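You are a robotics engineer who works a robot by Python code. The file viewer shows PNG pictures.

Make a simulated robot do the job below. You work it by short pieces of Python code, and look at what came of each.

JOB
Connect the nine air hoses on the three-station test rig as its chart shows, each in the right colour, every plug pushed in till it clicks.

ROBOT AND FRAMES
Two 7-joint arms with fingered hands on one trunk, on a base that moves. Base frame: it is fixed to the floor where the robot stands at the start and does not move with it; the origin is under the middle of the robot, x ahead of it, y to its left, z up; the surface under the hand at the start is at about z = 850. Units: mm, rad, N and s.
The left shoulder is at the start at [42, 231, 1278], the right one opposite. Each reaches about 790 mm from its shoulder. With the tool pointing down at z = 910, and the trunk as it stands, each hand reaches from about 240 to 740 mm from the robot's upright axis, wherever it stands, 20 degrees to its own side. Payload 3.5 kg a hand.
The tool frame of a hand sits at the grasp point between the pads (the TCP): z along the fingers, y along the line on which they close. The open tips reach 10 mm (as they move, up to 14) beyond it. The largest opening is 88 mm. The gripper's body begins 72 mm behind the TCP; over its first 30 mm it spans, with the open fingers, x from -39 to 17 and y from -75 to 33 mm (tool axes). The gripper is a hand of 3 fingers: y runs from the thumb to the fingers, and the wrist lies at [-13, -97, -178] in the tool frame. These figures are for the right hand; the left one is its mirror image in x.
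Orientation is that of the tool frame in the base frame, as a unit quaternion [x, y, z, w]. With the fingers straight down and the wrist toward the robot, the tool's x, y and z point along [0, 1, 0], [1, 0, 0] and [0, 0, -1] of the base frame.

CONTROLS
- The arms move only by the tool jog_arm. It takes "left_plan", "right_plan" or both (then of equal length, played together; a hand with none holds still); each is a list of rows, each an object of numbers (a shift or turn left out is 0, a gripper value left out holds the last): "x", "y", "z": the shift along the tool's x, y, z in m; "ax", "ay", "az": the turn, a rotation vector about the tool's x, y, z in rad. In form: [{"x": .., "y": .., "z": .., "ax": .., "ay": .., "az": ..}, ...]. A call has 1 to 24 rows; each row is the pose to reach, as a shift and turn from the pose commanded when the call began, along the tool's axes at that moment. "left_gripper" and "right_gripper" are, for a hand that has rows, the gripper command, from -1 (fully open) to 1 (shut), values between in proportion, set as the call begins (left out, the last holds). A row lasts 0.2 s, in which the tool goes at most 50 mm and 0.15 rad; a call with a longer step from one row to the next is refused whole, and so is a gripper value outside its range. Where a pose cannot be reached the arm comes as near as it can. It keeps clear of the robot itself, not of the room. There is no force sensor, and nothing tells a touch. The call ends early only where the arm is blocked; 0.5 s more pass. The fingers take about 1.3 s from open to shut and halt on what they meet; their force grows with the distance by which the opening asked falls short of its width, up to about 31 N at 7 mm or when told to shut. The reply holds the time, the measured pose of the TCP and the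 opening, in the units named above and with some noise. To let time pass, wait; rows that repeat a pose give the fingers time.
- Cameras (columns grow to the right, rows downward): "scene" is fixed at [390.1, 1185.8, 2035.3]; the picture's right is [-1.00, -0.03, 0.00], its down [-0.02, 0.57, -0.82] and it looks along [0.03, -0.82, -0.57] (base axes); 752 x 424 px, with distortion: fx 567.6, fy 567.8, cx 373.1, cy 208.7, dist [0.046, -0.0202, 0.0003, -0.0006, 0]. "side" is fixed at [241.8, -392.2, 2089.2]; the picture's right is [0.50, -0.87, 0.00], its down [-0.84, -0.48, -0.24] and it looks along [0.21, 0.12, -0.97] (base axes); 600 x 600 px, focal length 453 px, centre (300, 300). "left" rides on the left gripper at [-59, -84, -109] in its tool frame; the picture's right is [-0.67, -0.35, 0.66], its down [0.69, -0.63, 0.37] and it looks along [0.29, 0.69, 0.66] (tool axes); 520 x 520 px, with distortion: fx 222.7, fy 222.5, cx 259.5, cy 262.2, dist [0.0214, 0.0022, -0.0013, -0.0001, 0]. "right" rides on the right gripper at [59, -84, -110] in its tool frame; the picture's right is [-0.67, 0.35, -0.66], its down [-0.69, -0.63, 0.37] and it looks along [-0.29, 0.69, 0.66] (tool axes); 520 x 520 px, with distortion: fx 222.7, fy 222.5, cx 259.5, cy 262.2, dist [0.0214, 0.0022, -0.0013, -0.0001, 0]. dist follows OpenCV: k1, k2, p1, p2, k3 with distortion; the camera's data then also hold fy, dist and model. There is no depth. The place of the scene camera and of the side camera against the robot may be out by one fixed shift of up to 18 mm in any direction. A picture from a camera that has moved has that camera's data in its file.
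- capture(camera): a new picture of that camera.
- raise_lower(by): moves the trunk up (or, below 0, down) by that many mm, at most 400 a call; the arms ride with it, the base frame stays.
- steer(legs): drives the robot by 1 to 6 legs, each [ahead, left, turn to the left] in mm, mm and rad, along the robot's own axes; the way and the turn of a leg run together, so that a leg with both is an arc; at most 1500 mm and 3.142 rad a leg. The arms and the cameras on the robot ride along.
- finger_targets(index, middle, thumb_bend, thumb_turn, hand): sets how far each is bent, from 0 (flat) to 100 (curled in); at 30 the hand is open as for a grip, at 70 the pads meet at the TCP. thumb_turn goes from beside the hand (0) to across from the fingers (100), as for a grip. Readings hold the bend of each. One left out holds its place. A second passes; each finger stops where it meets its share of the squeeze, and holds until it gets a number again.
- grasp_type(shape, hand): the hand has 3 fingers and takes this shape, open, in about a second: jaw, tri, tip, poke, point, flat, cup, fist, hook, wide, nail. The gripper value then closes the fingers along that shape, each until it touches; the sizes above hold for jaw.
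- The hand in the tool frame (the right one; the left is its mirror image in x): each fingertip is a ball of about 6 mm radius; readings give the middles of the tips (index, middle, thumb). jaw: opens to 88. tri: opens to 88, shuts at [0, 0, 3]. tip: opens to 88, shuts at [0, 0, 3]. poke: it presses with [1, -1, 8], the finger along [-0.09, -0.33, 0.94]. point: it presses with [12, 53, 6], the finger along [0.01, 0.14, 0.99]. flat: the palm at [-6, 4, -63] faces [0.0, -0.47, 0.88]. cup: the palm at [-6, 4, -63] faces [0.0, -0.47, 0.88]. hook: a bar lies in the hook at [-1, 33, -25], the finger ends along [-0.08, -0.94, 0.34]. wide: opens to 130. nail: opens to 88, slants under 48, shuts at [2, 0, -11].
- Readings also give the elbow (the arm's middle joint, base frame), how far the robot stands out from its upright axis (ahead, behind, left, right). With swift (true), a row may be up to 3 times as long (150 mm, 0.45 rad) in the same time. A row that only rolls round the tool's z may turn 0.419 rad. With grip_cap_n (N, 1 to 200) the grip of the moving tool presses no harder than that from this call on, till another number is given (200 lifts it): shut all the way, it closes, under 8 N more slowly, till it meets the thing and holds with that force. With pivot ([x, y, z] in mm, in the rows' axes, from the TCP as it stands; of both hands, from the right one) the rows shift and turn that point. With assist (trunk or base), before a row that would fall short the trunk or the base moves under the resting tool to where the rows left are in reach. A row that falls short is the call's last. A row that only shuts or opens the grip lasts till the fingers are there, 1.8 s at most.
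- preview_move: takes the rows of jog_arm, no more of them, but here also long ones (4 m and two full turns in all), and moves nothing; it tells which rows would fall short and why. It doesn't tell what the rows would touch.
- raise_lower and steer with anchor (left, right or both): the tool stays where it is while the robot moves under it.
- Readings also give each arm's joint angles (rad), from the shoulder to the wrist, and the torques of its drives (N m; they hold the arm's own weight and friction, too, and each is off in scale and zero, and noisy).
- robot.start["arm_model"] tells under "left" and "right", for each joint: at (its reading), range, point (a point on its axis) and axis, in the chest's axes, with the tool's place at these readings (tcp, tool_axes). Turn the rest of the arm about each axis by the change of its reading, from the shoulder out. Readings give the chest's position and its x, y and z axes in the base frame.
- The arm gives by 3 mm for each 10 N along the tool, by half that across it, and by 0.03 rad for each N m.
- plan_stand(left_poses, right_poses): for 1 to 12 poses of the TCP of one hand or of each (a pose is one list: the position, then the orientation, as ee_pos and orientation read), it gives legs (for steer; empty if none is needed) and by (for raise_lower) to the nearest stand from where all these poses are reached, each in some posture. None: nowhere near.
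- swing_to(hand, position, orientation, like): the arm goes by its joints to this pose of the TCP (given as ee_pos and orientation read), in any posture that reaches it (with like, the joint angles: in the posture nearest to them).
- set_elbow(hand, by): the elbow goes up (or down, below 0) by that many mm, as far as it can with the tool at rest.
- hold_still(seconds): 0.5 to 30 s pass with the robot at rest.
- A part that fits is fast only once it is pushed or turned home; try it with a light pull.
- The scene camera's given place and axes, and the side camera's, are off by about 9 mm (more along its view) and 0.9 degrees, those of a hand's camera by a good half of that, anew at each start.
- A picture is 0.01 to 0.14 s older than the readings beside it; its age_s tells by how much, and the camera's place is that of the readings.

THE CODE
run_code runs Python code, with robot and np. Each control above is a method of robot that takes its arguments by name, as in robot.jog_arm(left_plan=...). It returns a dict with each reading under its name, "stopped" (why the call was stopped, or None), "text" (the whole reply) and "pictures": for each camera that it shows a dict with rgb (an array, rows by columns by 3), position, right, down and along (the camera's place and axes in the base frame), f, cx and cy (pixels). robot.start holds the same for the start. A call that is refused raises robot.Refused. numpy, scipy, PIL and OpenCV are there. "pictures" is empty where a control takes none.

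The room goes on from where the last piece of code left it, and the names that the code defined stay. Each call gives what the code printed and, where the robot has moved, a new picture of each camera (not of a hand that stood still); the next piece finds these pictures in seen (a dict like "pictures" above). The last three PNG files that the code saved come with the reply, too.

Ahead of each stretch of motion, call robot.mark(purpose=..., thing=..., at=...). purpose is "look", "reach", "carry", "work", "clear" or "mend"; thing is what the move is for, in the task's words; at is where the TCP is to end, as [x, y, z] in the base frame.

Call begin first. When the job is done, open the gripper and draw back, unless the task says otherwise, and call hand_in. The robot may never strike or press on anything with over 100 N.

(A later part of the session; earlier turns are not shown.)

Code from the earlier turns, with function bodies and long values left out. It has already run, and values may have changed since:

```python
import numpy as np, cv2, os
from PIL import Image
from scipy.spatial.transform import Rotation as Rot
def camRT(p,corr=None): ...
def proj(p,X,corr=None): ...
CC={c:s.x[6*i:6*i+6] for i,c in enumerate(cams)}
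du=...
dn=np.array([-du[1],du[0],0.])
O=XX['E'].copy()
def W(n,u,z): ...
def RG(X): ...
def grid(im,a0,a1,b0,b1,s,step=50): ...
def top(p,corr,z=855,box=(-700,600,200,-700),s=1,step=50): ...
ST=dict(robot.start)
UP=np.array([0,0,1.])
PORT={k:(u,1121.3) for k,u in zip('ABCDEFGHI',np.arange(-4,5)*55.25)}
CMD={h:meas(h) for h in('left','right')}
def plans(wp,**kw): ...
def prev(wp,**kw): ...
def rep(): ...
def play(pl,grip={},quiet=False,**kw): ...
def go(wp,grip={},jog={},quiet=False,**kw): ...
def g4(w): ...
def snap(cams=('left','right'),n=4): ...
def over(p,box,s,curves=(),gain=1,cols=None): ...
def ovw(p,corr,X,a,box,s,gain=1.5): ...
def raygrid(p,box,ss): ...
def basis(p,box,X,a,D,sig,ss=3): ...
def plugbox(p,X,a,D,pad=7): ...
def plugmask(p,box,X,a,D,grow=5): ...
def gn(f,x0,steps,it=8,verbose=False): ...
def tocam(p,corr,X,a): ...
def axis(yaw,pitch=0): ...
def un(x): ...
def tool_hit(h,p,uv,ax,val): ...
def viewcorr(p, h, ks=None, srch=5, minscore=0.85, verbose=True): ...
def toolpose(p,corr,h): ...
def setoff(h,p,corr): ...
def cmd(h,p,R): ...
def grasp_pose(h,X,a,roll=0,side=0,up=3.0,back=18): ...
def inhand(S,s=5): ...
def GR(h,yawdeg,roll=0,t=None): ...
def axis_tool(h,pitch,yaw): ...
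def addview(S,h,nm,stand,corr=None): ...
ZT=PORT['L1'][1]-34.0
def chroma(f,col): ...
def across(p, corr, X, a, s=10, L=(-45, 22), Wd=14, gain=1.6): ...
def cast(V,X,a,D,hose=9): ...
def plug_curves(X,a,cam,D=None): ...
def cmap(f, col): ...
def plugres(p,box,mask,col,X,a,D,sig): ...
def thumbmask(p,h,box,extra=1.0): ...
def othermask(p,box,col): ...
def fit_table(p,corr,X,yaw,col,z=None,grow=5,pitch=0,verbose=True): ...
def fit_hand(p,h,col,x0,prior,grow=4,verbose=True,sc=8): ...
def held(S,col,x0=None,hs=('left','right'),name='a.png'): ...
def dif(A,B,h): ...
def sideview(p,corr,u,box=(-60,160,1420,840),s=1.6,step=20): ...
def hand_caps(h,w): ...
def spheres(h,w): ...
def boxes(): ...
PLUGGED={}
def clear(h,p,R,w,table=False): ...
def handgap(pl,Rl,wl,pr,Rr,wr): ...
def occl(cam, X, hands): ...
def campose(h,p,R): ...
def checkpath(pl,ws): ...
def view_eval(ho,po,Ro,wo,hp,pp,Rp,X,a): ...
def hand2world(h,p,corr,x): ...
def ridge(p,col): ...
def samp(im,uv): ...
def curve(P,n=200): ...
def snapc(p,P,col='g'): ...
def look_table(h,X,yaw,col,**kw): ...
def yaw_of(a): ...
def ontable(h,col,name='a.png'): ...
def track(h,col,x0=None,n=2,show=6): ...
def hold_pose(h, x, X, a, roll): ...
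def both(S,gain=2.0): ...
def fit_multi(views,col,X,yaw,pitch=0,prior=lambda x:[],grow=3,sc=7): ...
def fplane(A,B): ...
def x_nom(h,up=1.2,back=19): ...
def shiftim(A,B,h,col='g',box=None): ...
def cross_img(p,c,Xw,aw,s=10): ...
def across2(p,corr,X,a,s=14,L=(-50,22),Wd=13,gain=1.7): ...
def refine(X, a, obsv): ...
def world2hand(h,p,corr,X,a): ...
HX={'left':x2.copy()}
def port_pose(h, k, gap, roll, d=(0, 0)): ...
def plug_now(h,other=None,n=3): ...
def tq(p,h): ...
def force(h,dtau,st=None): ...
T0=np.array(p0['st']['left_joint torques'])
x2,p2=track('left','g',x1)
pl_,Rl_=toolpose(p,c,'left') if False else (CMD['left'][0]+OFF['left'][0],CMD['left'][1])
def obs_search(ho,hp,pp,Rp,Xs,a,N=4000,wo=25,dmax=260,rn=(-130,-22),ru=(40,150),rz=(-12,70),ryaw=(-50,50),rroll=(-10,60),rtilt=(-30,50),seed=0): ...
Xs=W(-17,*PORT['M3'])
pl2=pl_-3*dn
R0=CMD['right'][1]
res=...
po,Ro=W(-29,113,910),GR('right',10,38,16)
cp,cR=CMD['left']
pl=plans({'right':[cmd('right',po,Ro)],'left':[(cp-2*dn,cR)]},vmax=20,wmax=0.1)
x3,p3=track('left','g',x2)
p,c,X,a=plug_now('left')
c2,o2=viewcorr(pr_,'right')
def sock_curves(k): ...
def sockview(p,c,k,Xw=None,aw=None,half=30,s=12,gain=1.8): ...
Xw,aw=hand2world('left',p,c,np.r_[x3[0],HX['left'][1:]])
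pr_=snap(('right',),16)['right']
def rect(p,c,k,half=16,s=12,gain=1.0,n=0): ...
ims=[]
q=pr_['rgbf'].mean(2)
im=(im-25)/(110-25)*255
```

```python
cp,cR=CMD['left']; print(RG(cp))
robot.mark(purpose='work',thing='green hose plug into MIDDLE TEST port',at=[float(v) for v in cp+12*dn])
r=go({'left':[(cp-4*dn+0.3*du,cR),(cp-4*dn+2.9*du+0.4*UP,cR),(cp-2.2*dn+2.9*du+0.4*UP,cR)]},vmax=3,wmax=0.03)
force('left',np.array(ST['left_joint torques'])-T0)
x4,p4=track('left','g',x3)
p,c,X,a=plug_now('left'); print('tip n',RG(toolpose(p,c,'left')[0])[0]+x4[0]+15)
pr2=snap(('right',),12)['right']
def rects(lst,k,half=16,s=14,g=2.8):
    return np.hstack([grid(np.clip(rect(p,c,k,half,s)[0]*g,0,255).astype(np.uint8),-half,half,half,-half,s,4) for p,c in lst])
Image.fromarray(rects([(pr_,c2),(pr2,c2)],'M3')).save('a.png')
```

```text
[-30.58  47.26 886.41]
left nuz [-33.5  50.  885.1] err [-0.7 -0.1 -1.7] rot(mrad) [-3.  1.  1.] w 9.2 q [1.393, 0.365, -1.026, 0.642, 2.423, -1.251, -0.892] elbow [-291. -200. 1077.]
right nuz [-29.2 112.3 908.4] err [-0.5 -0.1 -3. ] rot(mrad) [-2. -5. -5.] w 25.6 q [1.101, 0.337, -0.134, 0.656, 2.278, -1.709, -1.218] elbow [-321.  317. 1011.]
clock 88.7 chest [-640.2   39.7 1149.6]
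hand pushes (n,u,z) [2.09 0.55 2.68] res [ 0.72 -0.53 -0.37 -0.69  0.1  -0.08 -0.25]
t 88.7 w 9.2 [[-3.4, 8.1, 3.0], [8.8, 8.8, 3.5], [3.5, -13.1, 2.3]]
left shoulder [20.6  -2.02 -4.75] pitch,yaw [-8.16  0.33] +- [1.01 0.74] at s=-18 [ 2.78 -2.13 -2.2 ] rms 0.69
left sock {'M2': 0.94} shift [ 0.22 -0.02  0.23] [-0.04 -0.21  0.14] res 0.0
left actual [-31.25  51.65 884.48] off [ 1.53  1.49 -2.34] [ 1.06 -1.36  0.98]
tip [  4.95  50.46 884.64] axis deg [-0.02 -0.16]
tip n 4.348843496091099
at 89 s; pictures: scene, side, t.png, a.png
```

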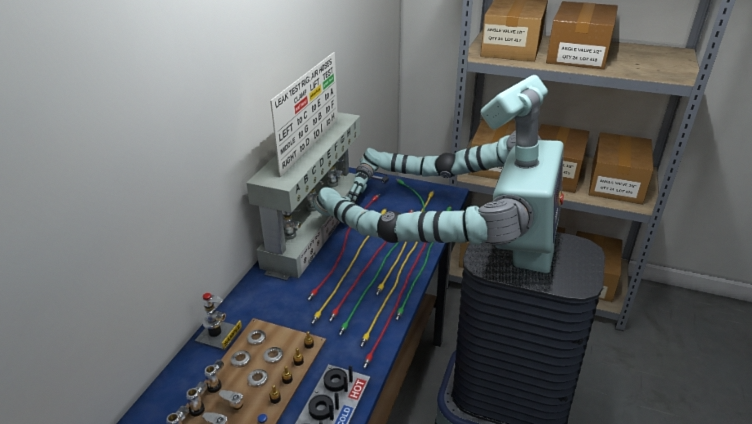

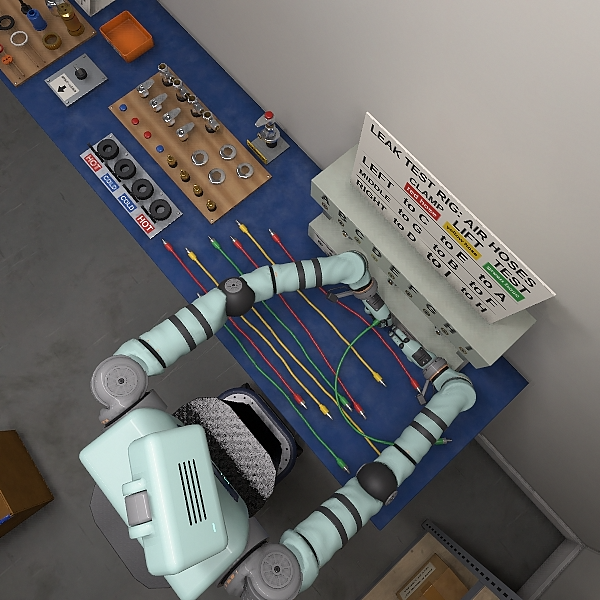

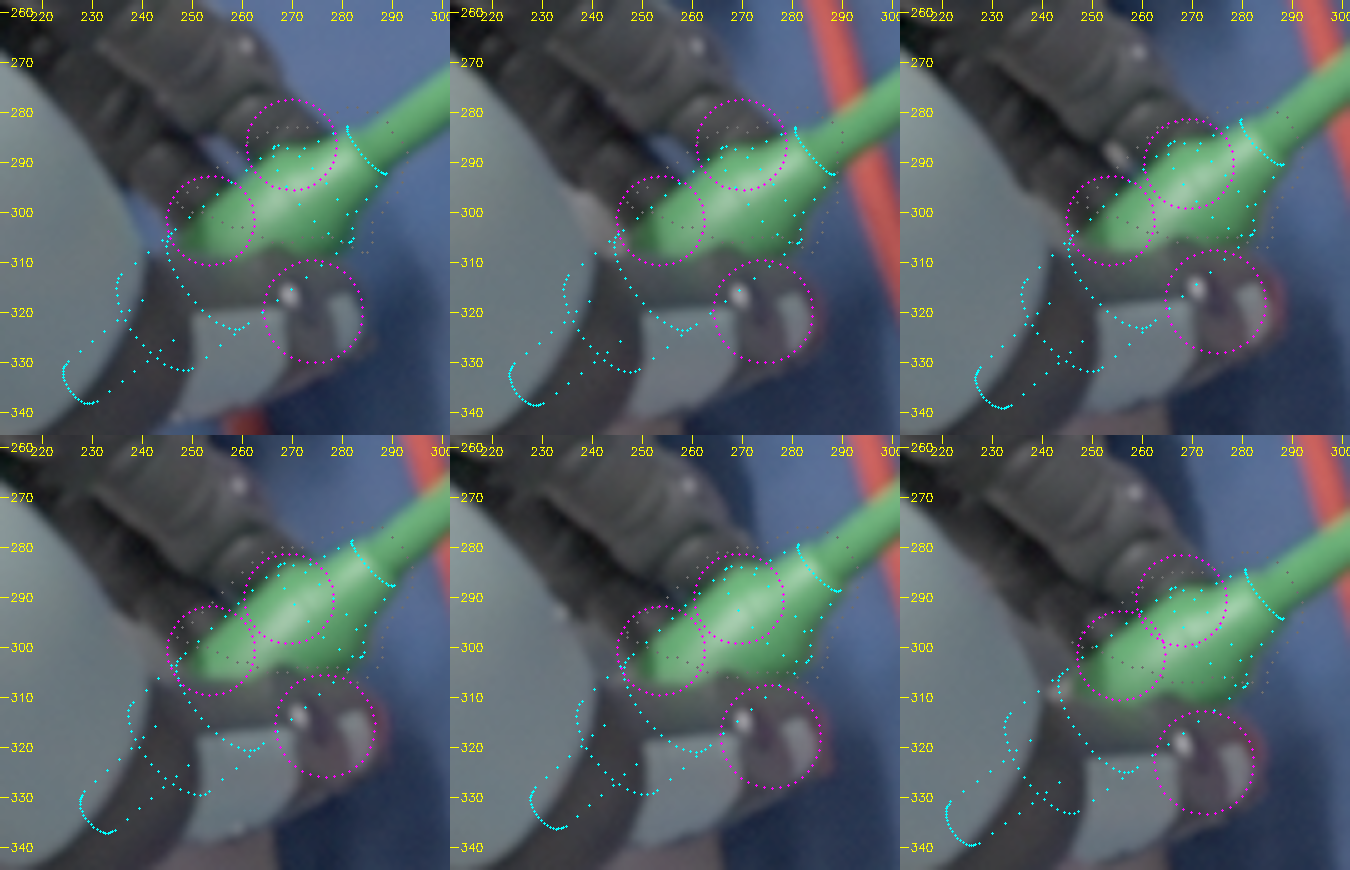

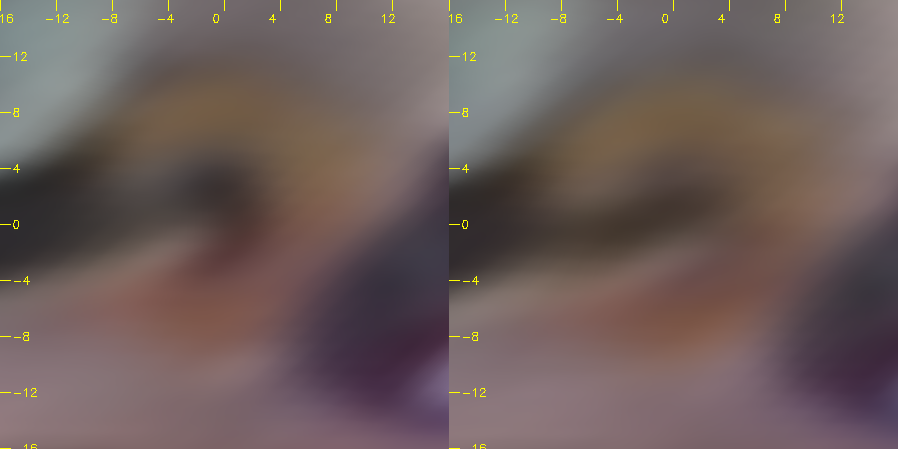

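```python
cp,cR=CMD['left']
r=go({'left':[(cp+12.5*dn+1.0*UP-0.6*du,cR)]},vmax=4,wmax=0.03)
force('left',np.array(ST['left_joint torques'])-T0)
x5,p5=track('left','g',x4)
p,c,X,a=plug_now('left'); print('tip n',RG(toolpose(p,c,'left')[0])[0]+x5[0]+15)
pr3=snap(('right',),8)['right']
Image.fromarray(sockview(pr3,c2,'M3',W(0,*PORT['M3']),dn)).save('a.png')
```

```text
left nuz [-22.1  51.3 886.9] err [-1.8  1.7 -0.9] rot(mrad) [ 0. -3. -3.] w 9.3 q [1.45, 0.248, -0.944, 0.368, 2.442, -1.368, -0.981] elbow [-293. -163. 1086.]
right nuz [-29.  111.2 909.5] err [-0.2 -1.3 -1.9] rot(mrad) [-2. -2. -4.] w 25.6 q [1.11, 0.335, -0.134, 0.642, 2.279, -1.712, -1.223] elbow [-324.  319. 1010.]
clock 90.2 chest [-643.5   40.8 1148.3]
hand pushes (n,u,z) [9.34 0.55 2.84] res [ 1.5  -0.49 -1.36 -0.37  0.09 -0.09 -0.45]
t 90.2 w 9.3 [[-3.4, 8.1, 3.0], [8.8, 8.8, 3.5], [1.2, -13.3, 3.2]]
left shoulder [17.53 -1.79 -2.9 ] pitch,yaw [-4.06  1.08] +- [0.94 0.67] at s=-18 [-0.42 -2.13 -1.62] rms 0.67
left sock {'M2': 0.96} shift [0.02 0.47 0.3 ] [ 0.36 -0.17  0.13] res 0.0
left actual [-21.43  51.82 885.77] off [-1.14  2.26 -2.05] [-0.39 -3.3  -2.56]
tip [ 14.78  50.76 885.85] axis deg [ 0.18 -0.28]
tip n 11.103411798974381
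at 90 s; pictures: scene, left, side, t.png, a.png
```

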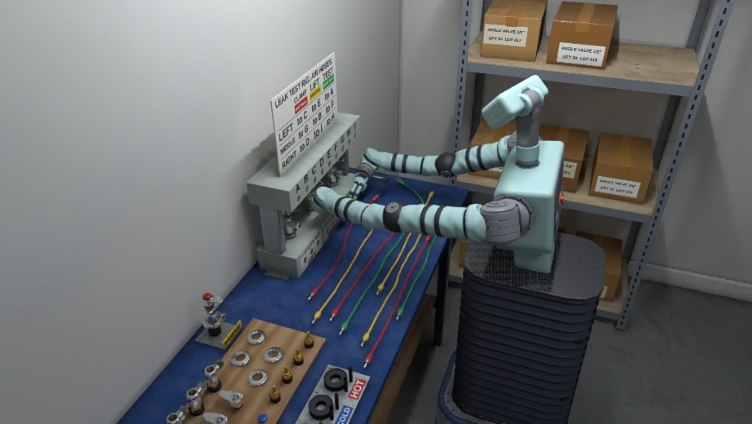

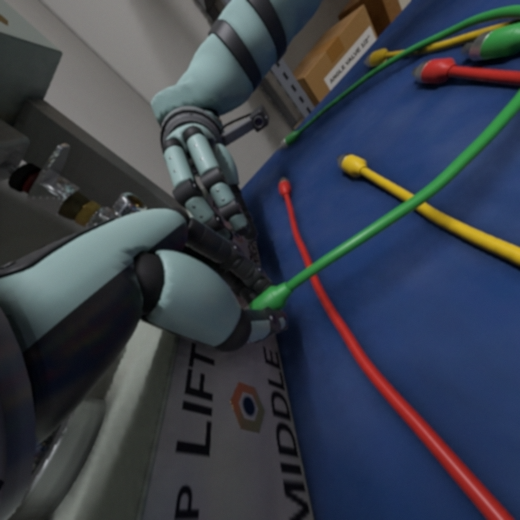

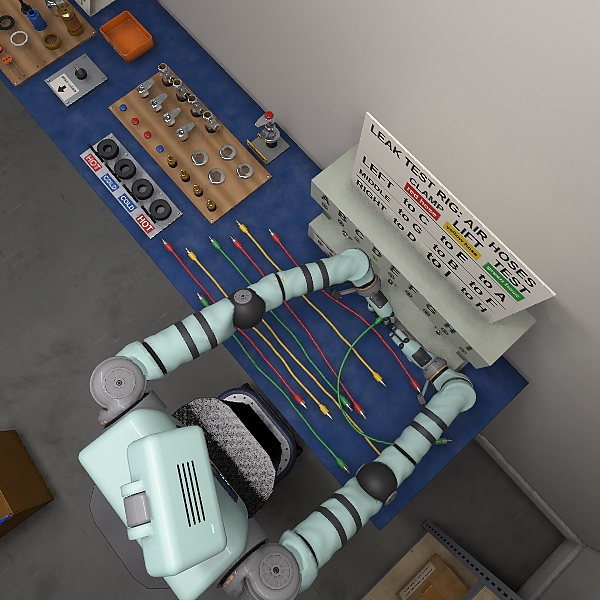

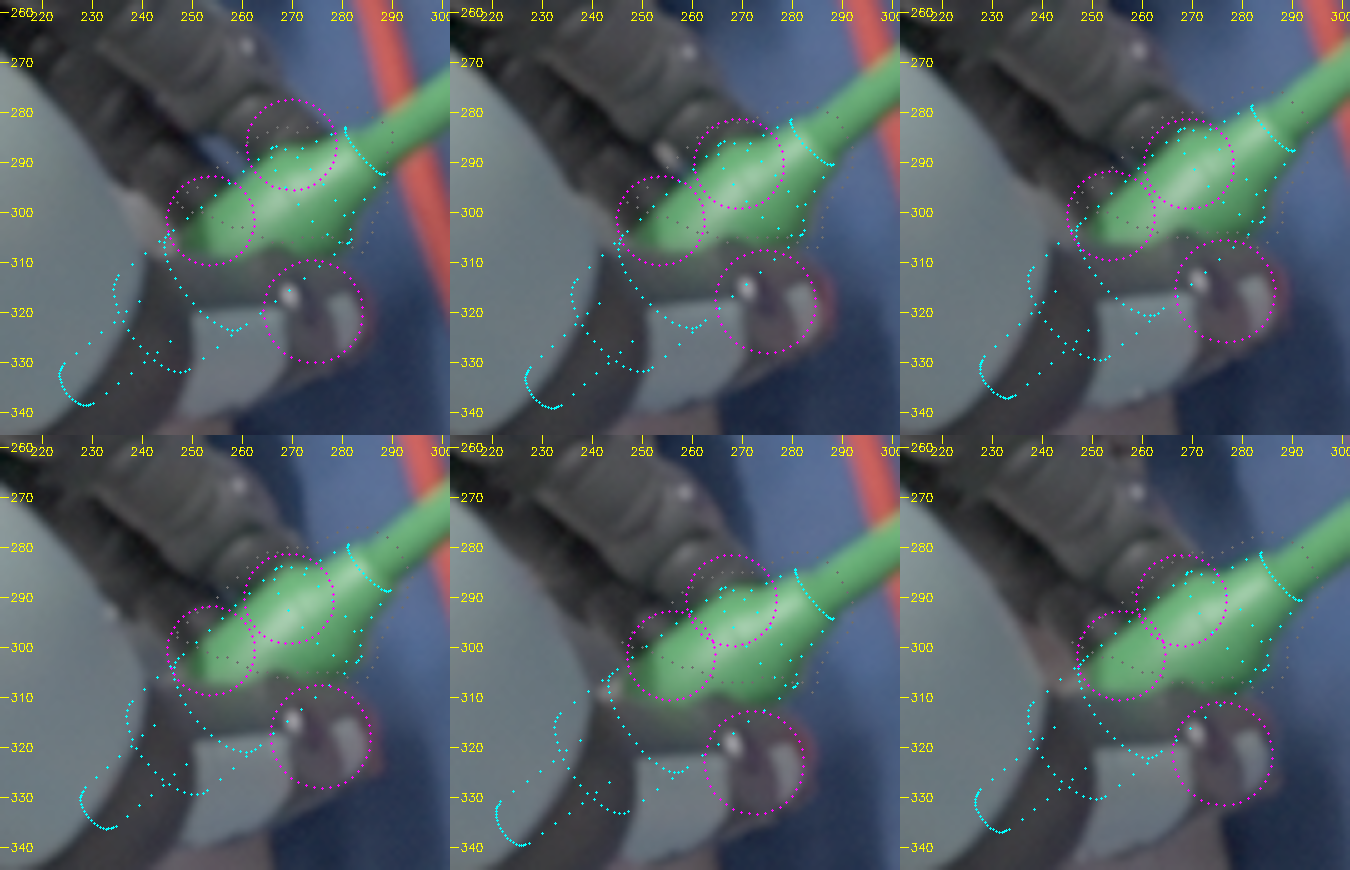

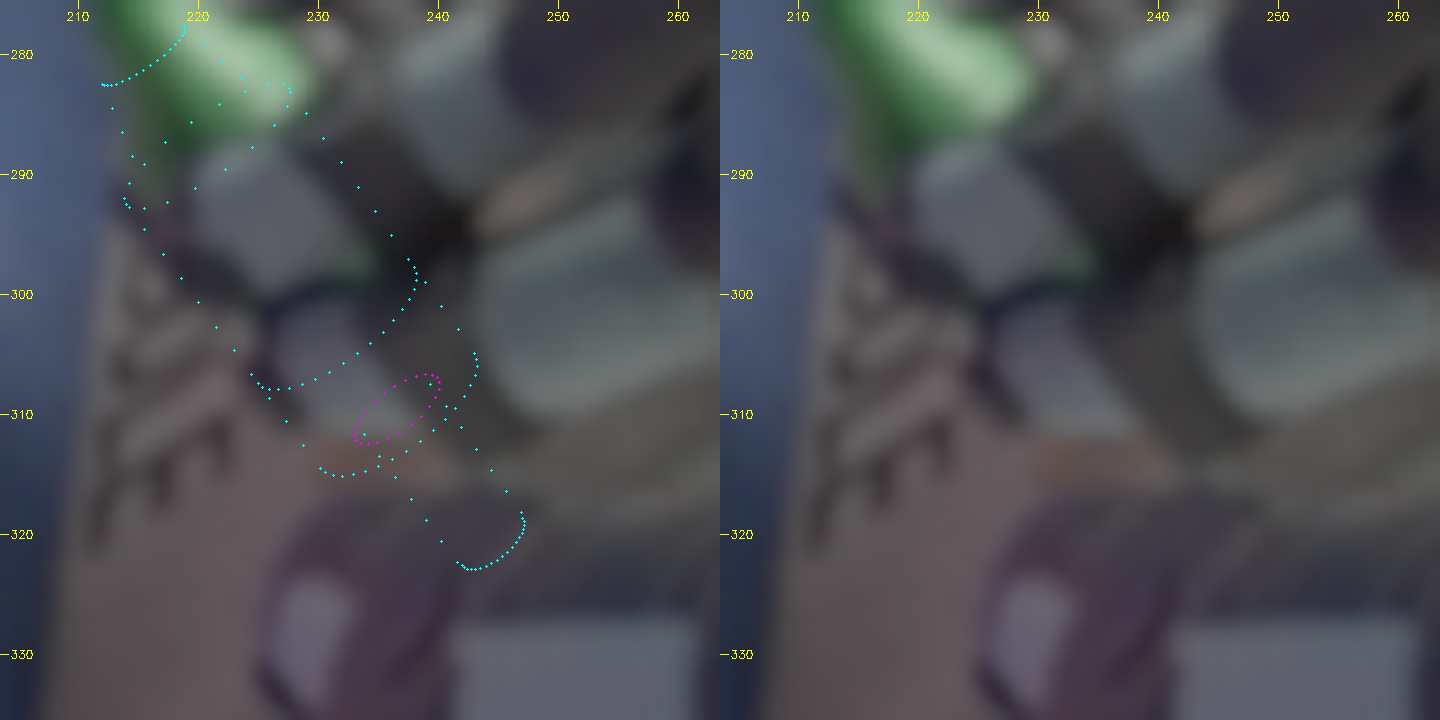

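```python
pa,Ra=toolpose(p,c,'left'); print(clear('left',pa,Ra,9)[:4])
for t_ in(4,8,12):
    Rn=Rot.from_rotvec(np.cross(UP,dn)*np.radians(-t_)).as_matrix()@Ra
    print(t_,RG(O+Rn[:,2]),clear('left',pa+6*dn,Rn,9)[:3])
S=snap(('side','scene'),6)
q=proj(S['side'],W(-20,48,886),CC['side']).round().astype(int); print(q)
A=over(S['side'],(q[0]-45,q[1]-55,q[0]+45,q[1]+35),8,gain=1.3); B=over(pr3,(190,190,340,340),5,gain=1.8)
Image.fromarray(np.hstack([A,B[:720]])).save('a.png')
```

```text
[(-1.4, 'base', 'f'), (21.3, 'beam', 'w'), (21.7, 'spout0', 'w'), (29.4, 'valve0', 'w')]
4 [ 0.06  0.24 -0.97] [(-4.2, 'base', 'f'), (22.3, 'beam', 'w'), (23.3, 'spout0', 'w')]
8 [ 0.12  0.24 -0.96] [(-1.7, 'base', 'f'), (26.5, 'beam', 'w'), (30.1, 'spout0', 'w')]
12 [ 0.19  0.24 -0.95] [(-0.3, 'base', 'f'), (32.5, 'beam', 'w'), (37.0, 'spout0', 'w')]
[380 318]
at 90 s; pictures: a.png
```

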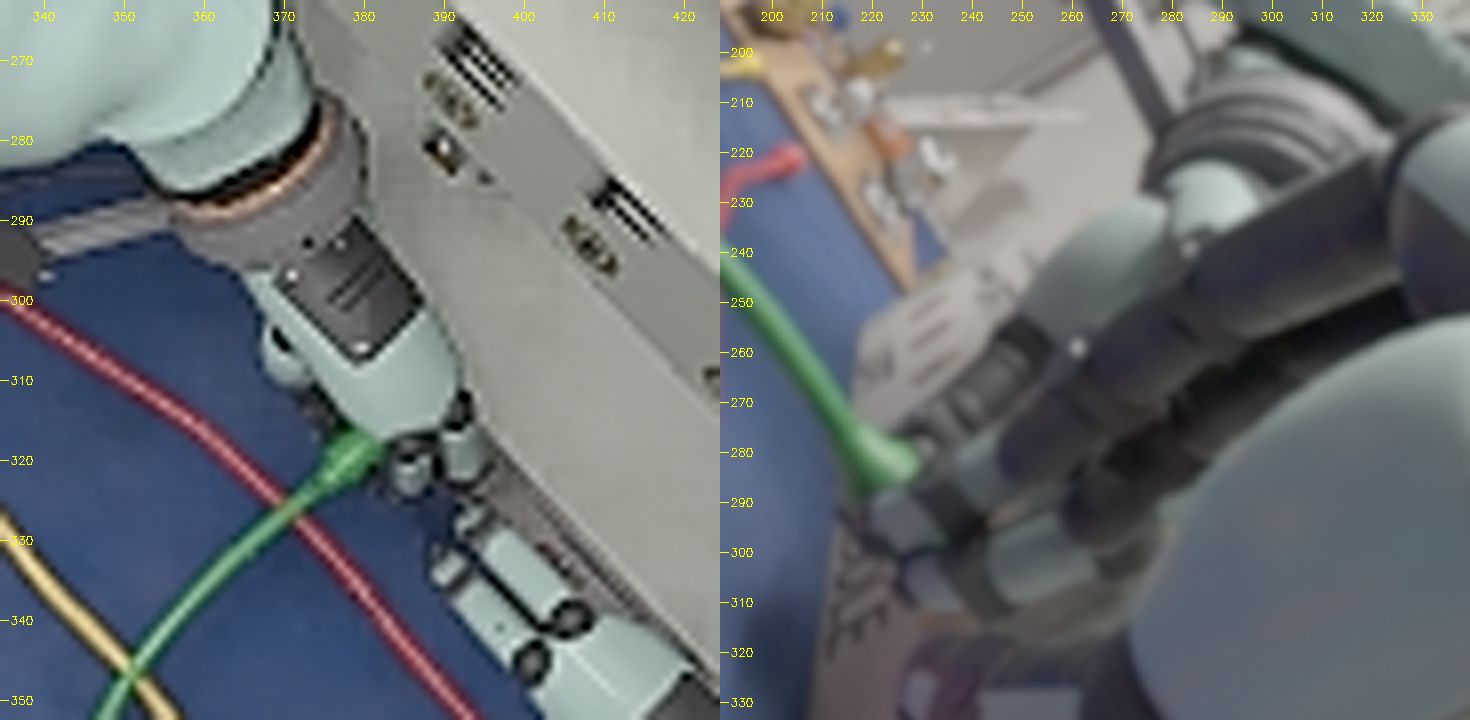

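```python
cp,cR=CMD['left']
def lean(R,t): return Rot.from_rotvec(np.cross(UP,dn)*np.radians(-t)).as_matrix()@R
def lean_tool(h,R,t):
    # lean about the closing line, fingers toward the rig
    y=R[:,1]; Rn=Rot.from_rotvec(y*np.radians(t)).as_matrix()@R
    return Rn if (Rn[:,2]-R[:,2])@dn*t>0 else Rot.from_rotvec(-y*np.radians(t)).as_matrix()@R
R2=lean_tool('left',cR,10); print(clear('left',pa+5*dn,R2,9)[:2])
wp={'left':[(cp-0.5*dn,lean_tool('left',cR,5)),(cp+2*dn,R2),(cp+6.5*dn,R2)]}
prev(wp,vmax=3,wmax=0.04)
r=go(wp,{'left':g4(1)},{'grip_cap_n':24},vmax=3,wmax=0.04)
force('left',np.array(ST['left_joint torques'])-T0)
x6,p6=track('left','g',x5+np.r_[0,0,0,0.1,0])
p,c,X,a=plug_now('left'); print('tip n',RG(hand2world('left',p,c,x6)[0])[0]+15)
pr3=snap(('right',),8)['right']
Image.fromarray(sockview(pr3,c2,'M3',W(0,*PORT['M3']),dn,half=36,s=10)).save('a.png')
```

```text
[(-0.4, 'base', 'f'), (31.4, 'beam', 'w')]
8 every row is in reach
left fingertips at the last pose, as now bent (base frame): [[557.0, -483.0, 886.0], [569.0, -486.0, 888.0], [567.0, -464.0, 882.0]]
left nuz [-16.1  50.1 886.2] err [-2.3  0.5 -1.6] rot(mrad) [-3. -7.  0.] w 6.3 q [1.347, 0.421, -1.009, 0.801, 2.232, -1.051, -0.929] elbow [-293. -222. 1069.]
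right nuz [-27.2 112.4 908.8] err [ 1.5 -0.1 -2.6] rot(mrad) [-2. -2. -4.] w 25.6 q [1.108, 0.335, -0.134, 0.646, 2.279, -1.71, -1.222] elbow [-324.  319. 1010.]
clock 92.2 chest [-641.    41.  1148.7]
hand pushes (n,u,z) [ 9.69 -1.34  5.63] res [-0.53 -1.65  1.95 -0.37 -0.18 -0.23 -0.35]
t 92.2 w 6.3 [[-7.3, 6.6, 3.3], [8.3, 9.8, 4.4], [0.1, -12.2, 2.1]]
left shoulder [16.33 -1.05  0.65] pitch,yaw [8.38 2.37] +- [0.76 0.52] at s=-18 [-1.46 -1.8  -1.97] rms 0.95
left sock {'M2': 0.96} shift [0.73 1.28 1.93] [ 0.72 -0.64  0.39] res 0.1
left actual [-16.24  49.81 886.13] off [-2.46  0.25 -1.69] [ 0.03 -5.47  1.26]
tip [ 19.36  47.14 892.24] axis deg [-2.38  9.24]
tip n 14.815953830945805
at 92 s; pictures: scene, left, side, t.png, a.png
```

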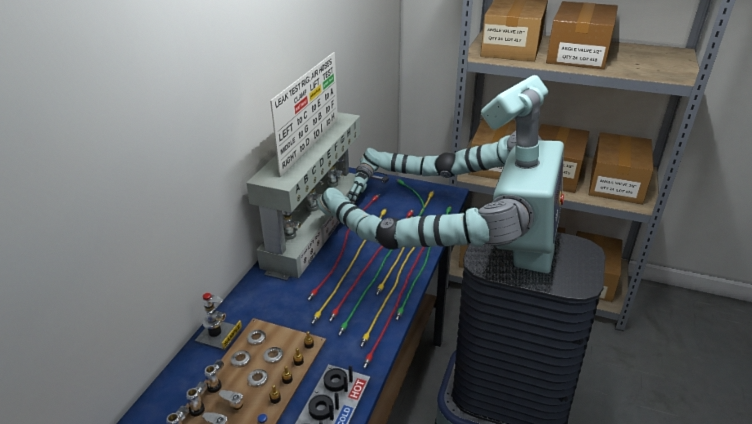

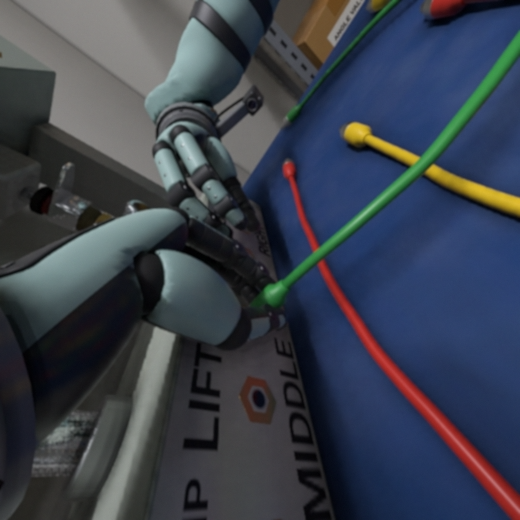

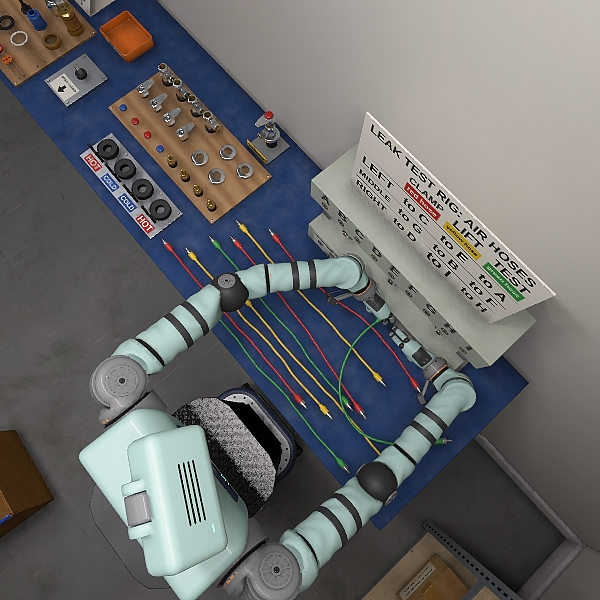

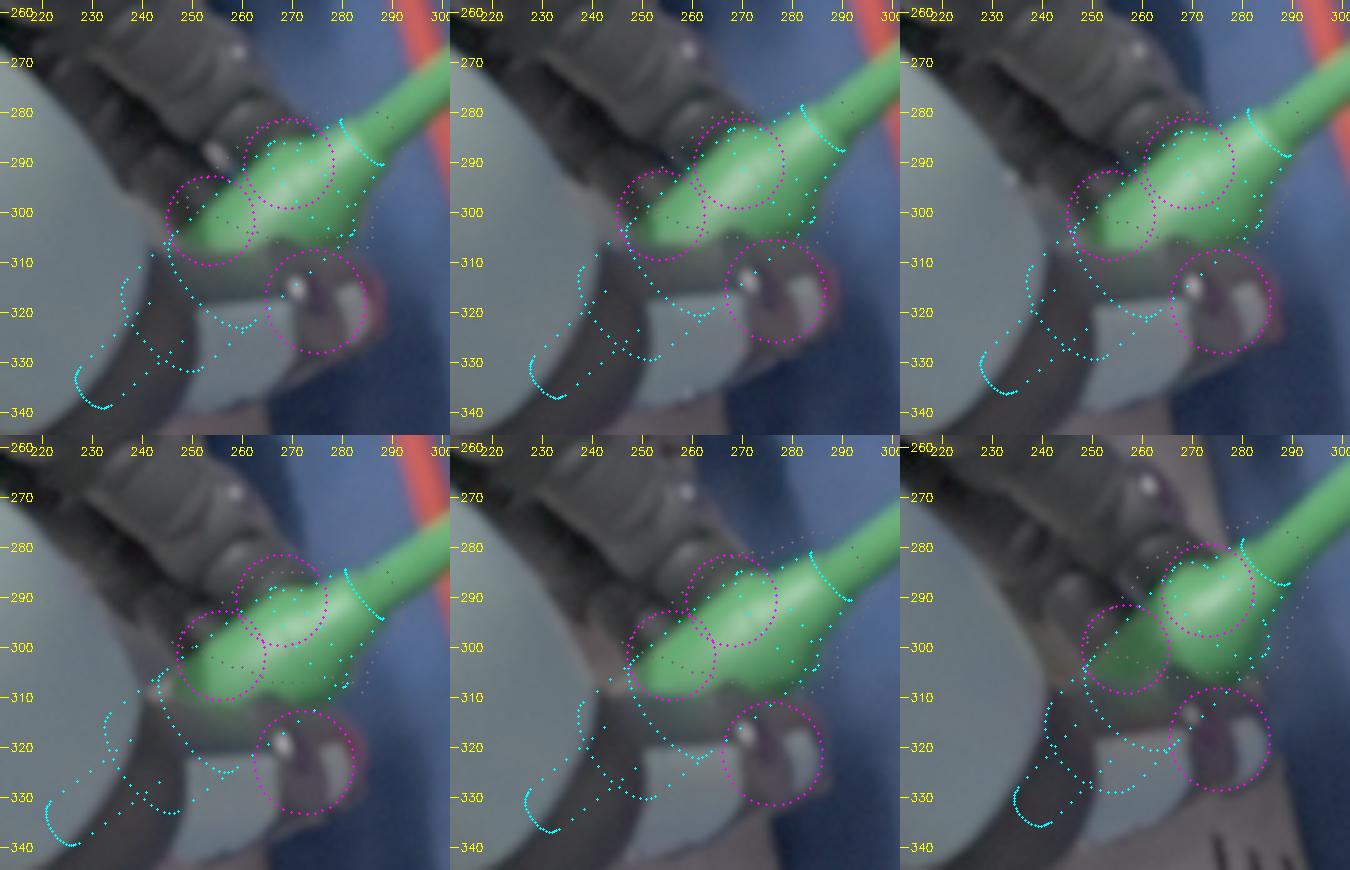

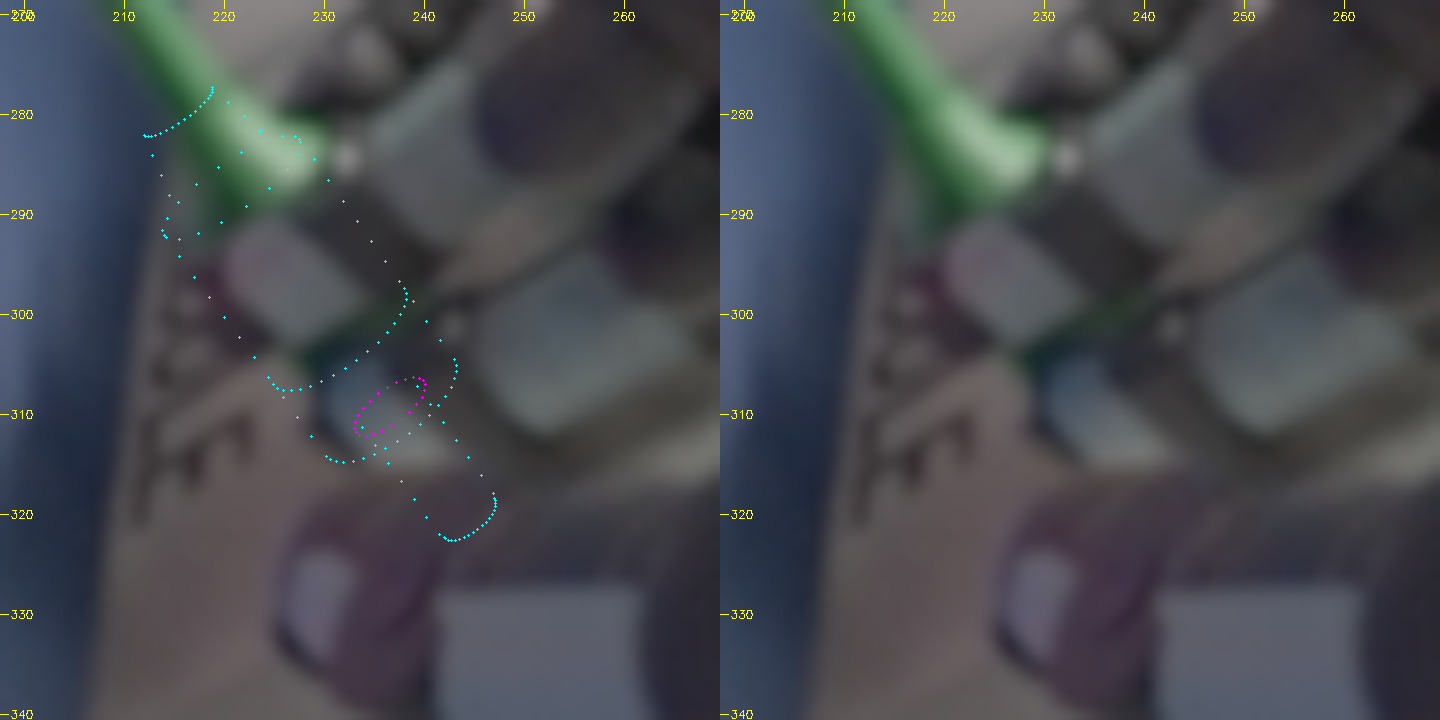

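```python
def status(h,col,x0,n=3,show=3):
    x,p=track(h,col,x0,n,show); c,_=viewcorr(p,h,verbose=False); pa,Ra=toolpose(p,c,h); X,a=hand2world(h,p,c,x)
    print('TCP',RG(pa).round(1),'off',RG(O+pa-CMD[h][0]).round(1),'rear(s=-27)',RG(X-27*a).round(1),'depth',(RG(X-27*a)[0]+27+15).round(1)); return x,p,c
cp,cR=CMD['left']
r=go({'left':[(cp+2.5*dn,cR)]},vmax=3,wmax=0.04,quiet=True); force('left',np.array(ST['left_joint torques'])-T0)
x7,p7,c7=status('left','g',x6)
r=go({'left':[(cp-7*dn,cR)]},vmax=4,wmax=0.04,quiet=True); force('left',np.array(ST['left_joint torques'])-T0)
x8,p8,c8=status('left','g',x7)
```

```text
hand pushes (n,u,z) [12.19  0.21  4.75] res [ 0.31 -1.41  1.4   0.2  -0.3  -0.21 -0.3 ]
t 93.2 w 6.9 [[-6.2, 7.0, 2.8], [7.7, 9.9, 2.7], [-2.4, -13.0, 1.7]]
left shoulder [14.38 -0.49  0.71] pitch,yaw [11.72  5.45] +- [0.63 0.47] at s=-18 [-3.16 -2.2  -2.93] rms 1.28
TCP [-14.9  50.1 885.6] off [-3.6  0.5 -2.2] rear(s=-27) [-27.6  47.6 887.9] depth 14.4
hand pushes (n,u,z) [-4.19 -0.07  5.58] res [-1.18  0.4   0.46  0.25  0.05  0.05 -0.04]
t 94.2 w 6.2 [[-6.2, 7.0, 2.8], [9.4, 9.5, 2.8], [-0.2, -11.1, 2.0]]
left shoulder [17.59 -1.44 -0.97] pitch,yaw [ 3.75 -0.89] +- [0.66 0.53] at s=-18 [-0.37 -1.16 -2.14] rms 0.88
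TCP [-16.8  50.1 885.3] off [ 4.   0.6 -2.5] rear(s=-27) [-26.5  49.8 886.4] depth 15.5
at 94 s; pictures: scene, side, t.png
```

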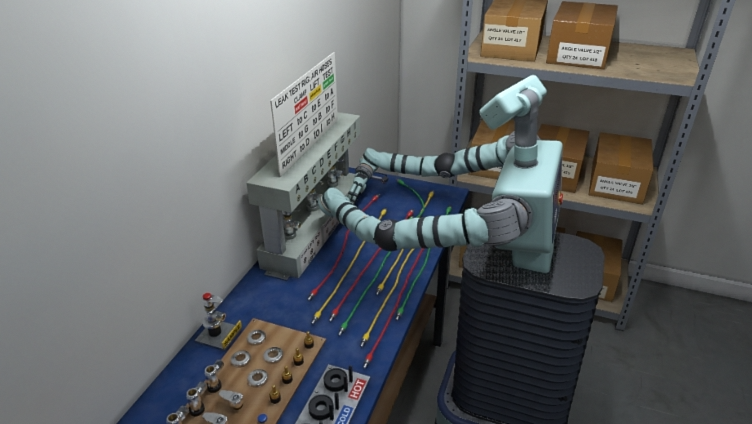

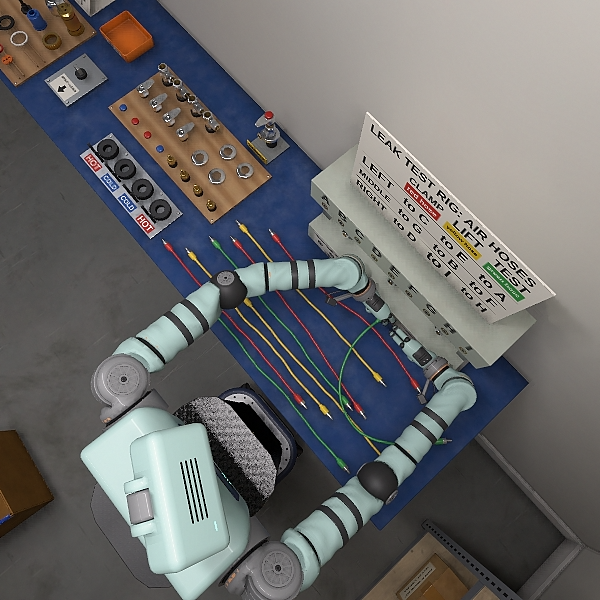

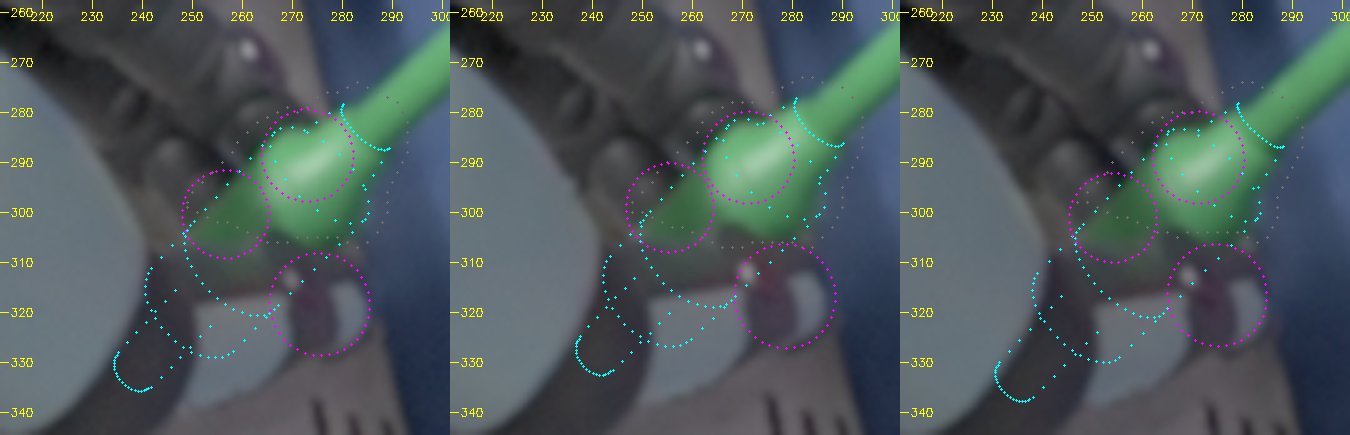

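```python
S=snap(('side','scene'),6)
t=top(S['side'],CC['side'],ZT+7,(150,470,0,-400),3,50); Image.fromarray(t).save('a.png')
```

```text
at 94 s; pictures: a.png
```

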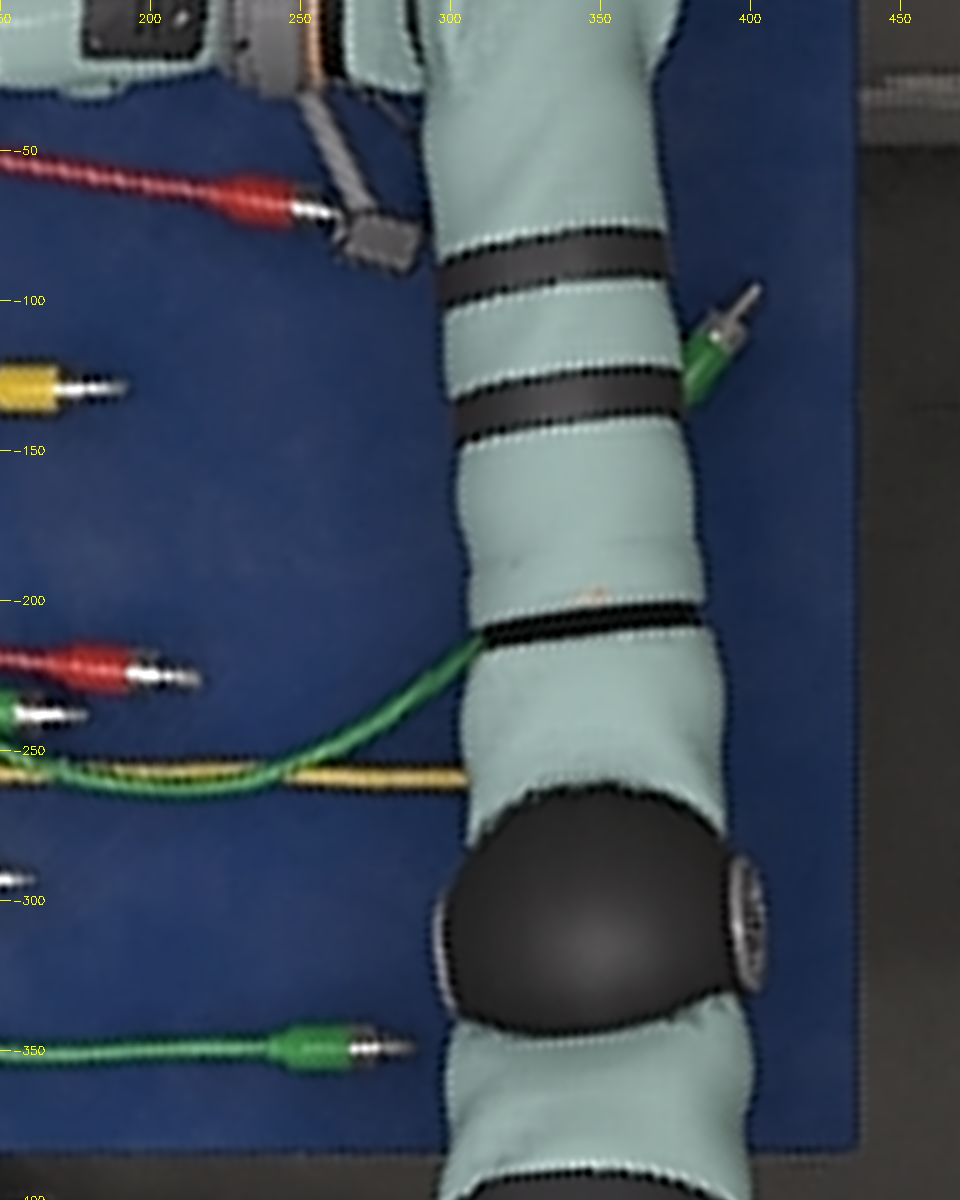

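```python
cp,cR=CMD['left']; PLUGGED['M3']='g'
wp={'left':[(cp+3*dn-1.5*UP,cR),(cp+2*dn-1.5*UP-1*cR[:,2],cR),(cp-3*dn-22*cR[:,2],cR),(W(-60,15,935),cR)]}
pl=plans(wp,vmax=16,wmax=0.1); pl['left']=[wp['left'][0]]*2+pl['left']
checkpath(pl,{'left':24,'right':25})
robot.mark(purpose='clear',thing='green hose plug in MIDDLE TEST port',at=[float(v) for v in wp['left'][-1][0]])
r=play(pl,{'left':g4(24)})
S=snap(('left','right'),8); cl,_=viewcorr(S['left'],'left'); cr,_=viewcorr(S['right'],'right')
Xs=W(0,*PORT['M3'])
Image.fromarray(np.vstack([across2(S['left'],cl,Xs,dn),across2(S['right'],cr,Xs,dn)])).save('a.png')
Xf,af,im=fit_multi([(S['left'],cl),(S['right'],cr)],'g',Xs,0); Image.fromarray(im).save('b.png')
```

```text
left least clearance ((0.4, 'base', 'f'), 0) of 9
hand gap 12.6
left nuz [-61.1  17.4 935.2] err [-1.1  2.4  0.2] rot(mrad) [-5.  1.  3.] w 24.5 q [1.335, 0.721, -1.08, 1.293, 2.169, -0.951, -0.679] elbow [-307. -305. 1095.]
right nuz [-26.7 111.5 907.4] err [ 2.1 -0.9 -4. ] rot(mrad) [-0. -5. -5.] w 25.6 q [1.105, 0.337, -0.134, 0.654, 2.279, -1.71, -1.218] elbow [-322.  316. 1011.]
clock 96.4 chest [-640.2   40.1 1148.6]
left sock {'H': 0.96, 'I': 0.97, 'M1': 0.93, 'M2': 0.93} shift [ 0.16 -0.72 -0.08] [ 0.09 -0.05  1.17] res 0.7
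right sock {'F': 0.94} shift [-0.62 -0.63 -0.44] [ 0.33 -1.43 -0.8 ] res 0.1
plug [ -0.96  47.08 886.22] yaw,pitch [4.64 0.27] +- [0.1  0.36 0.16] [0.6  0.27] rms 0.58
at 96 s; pictures: scene, left, side, a.png, b.png
```

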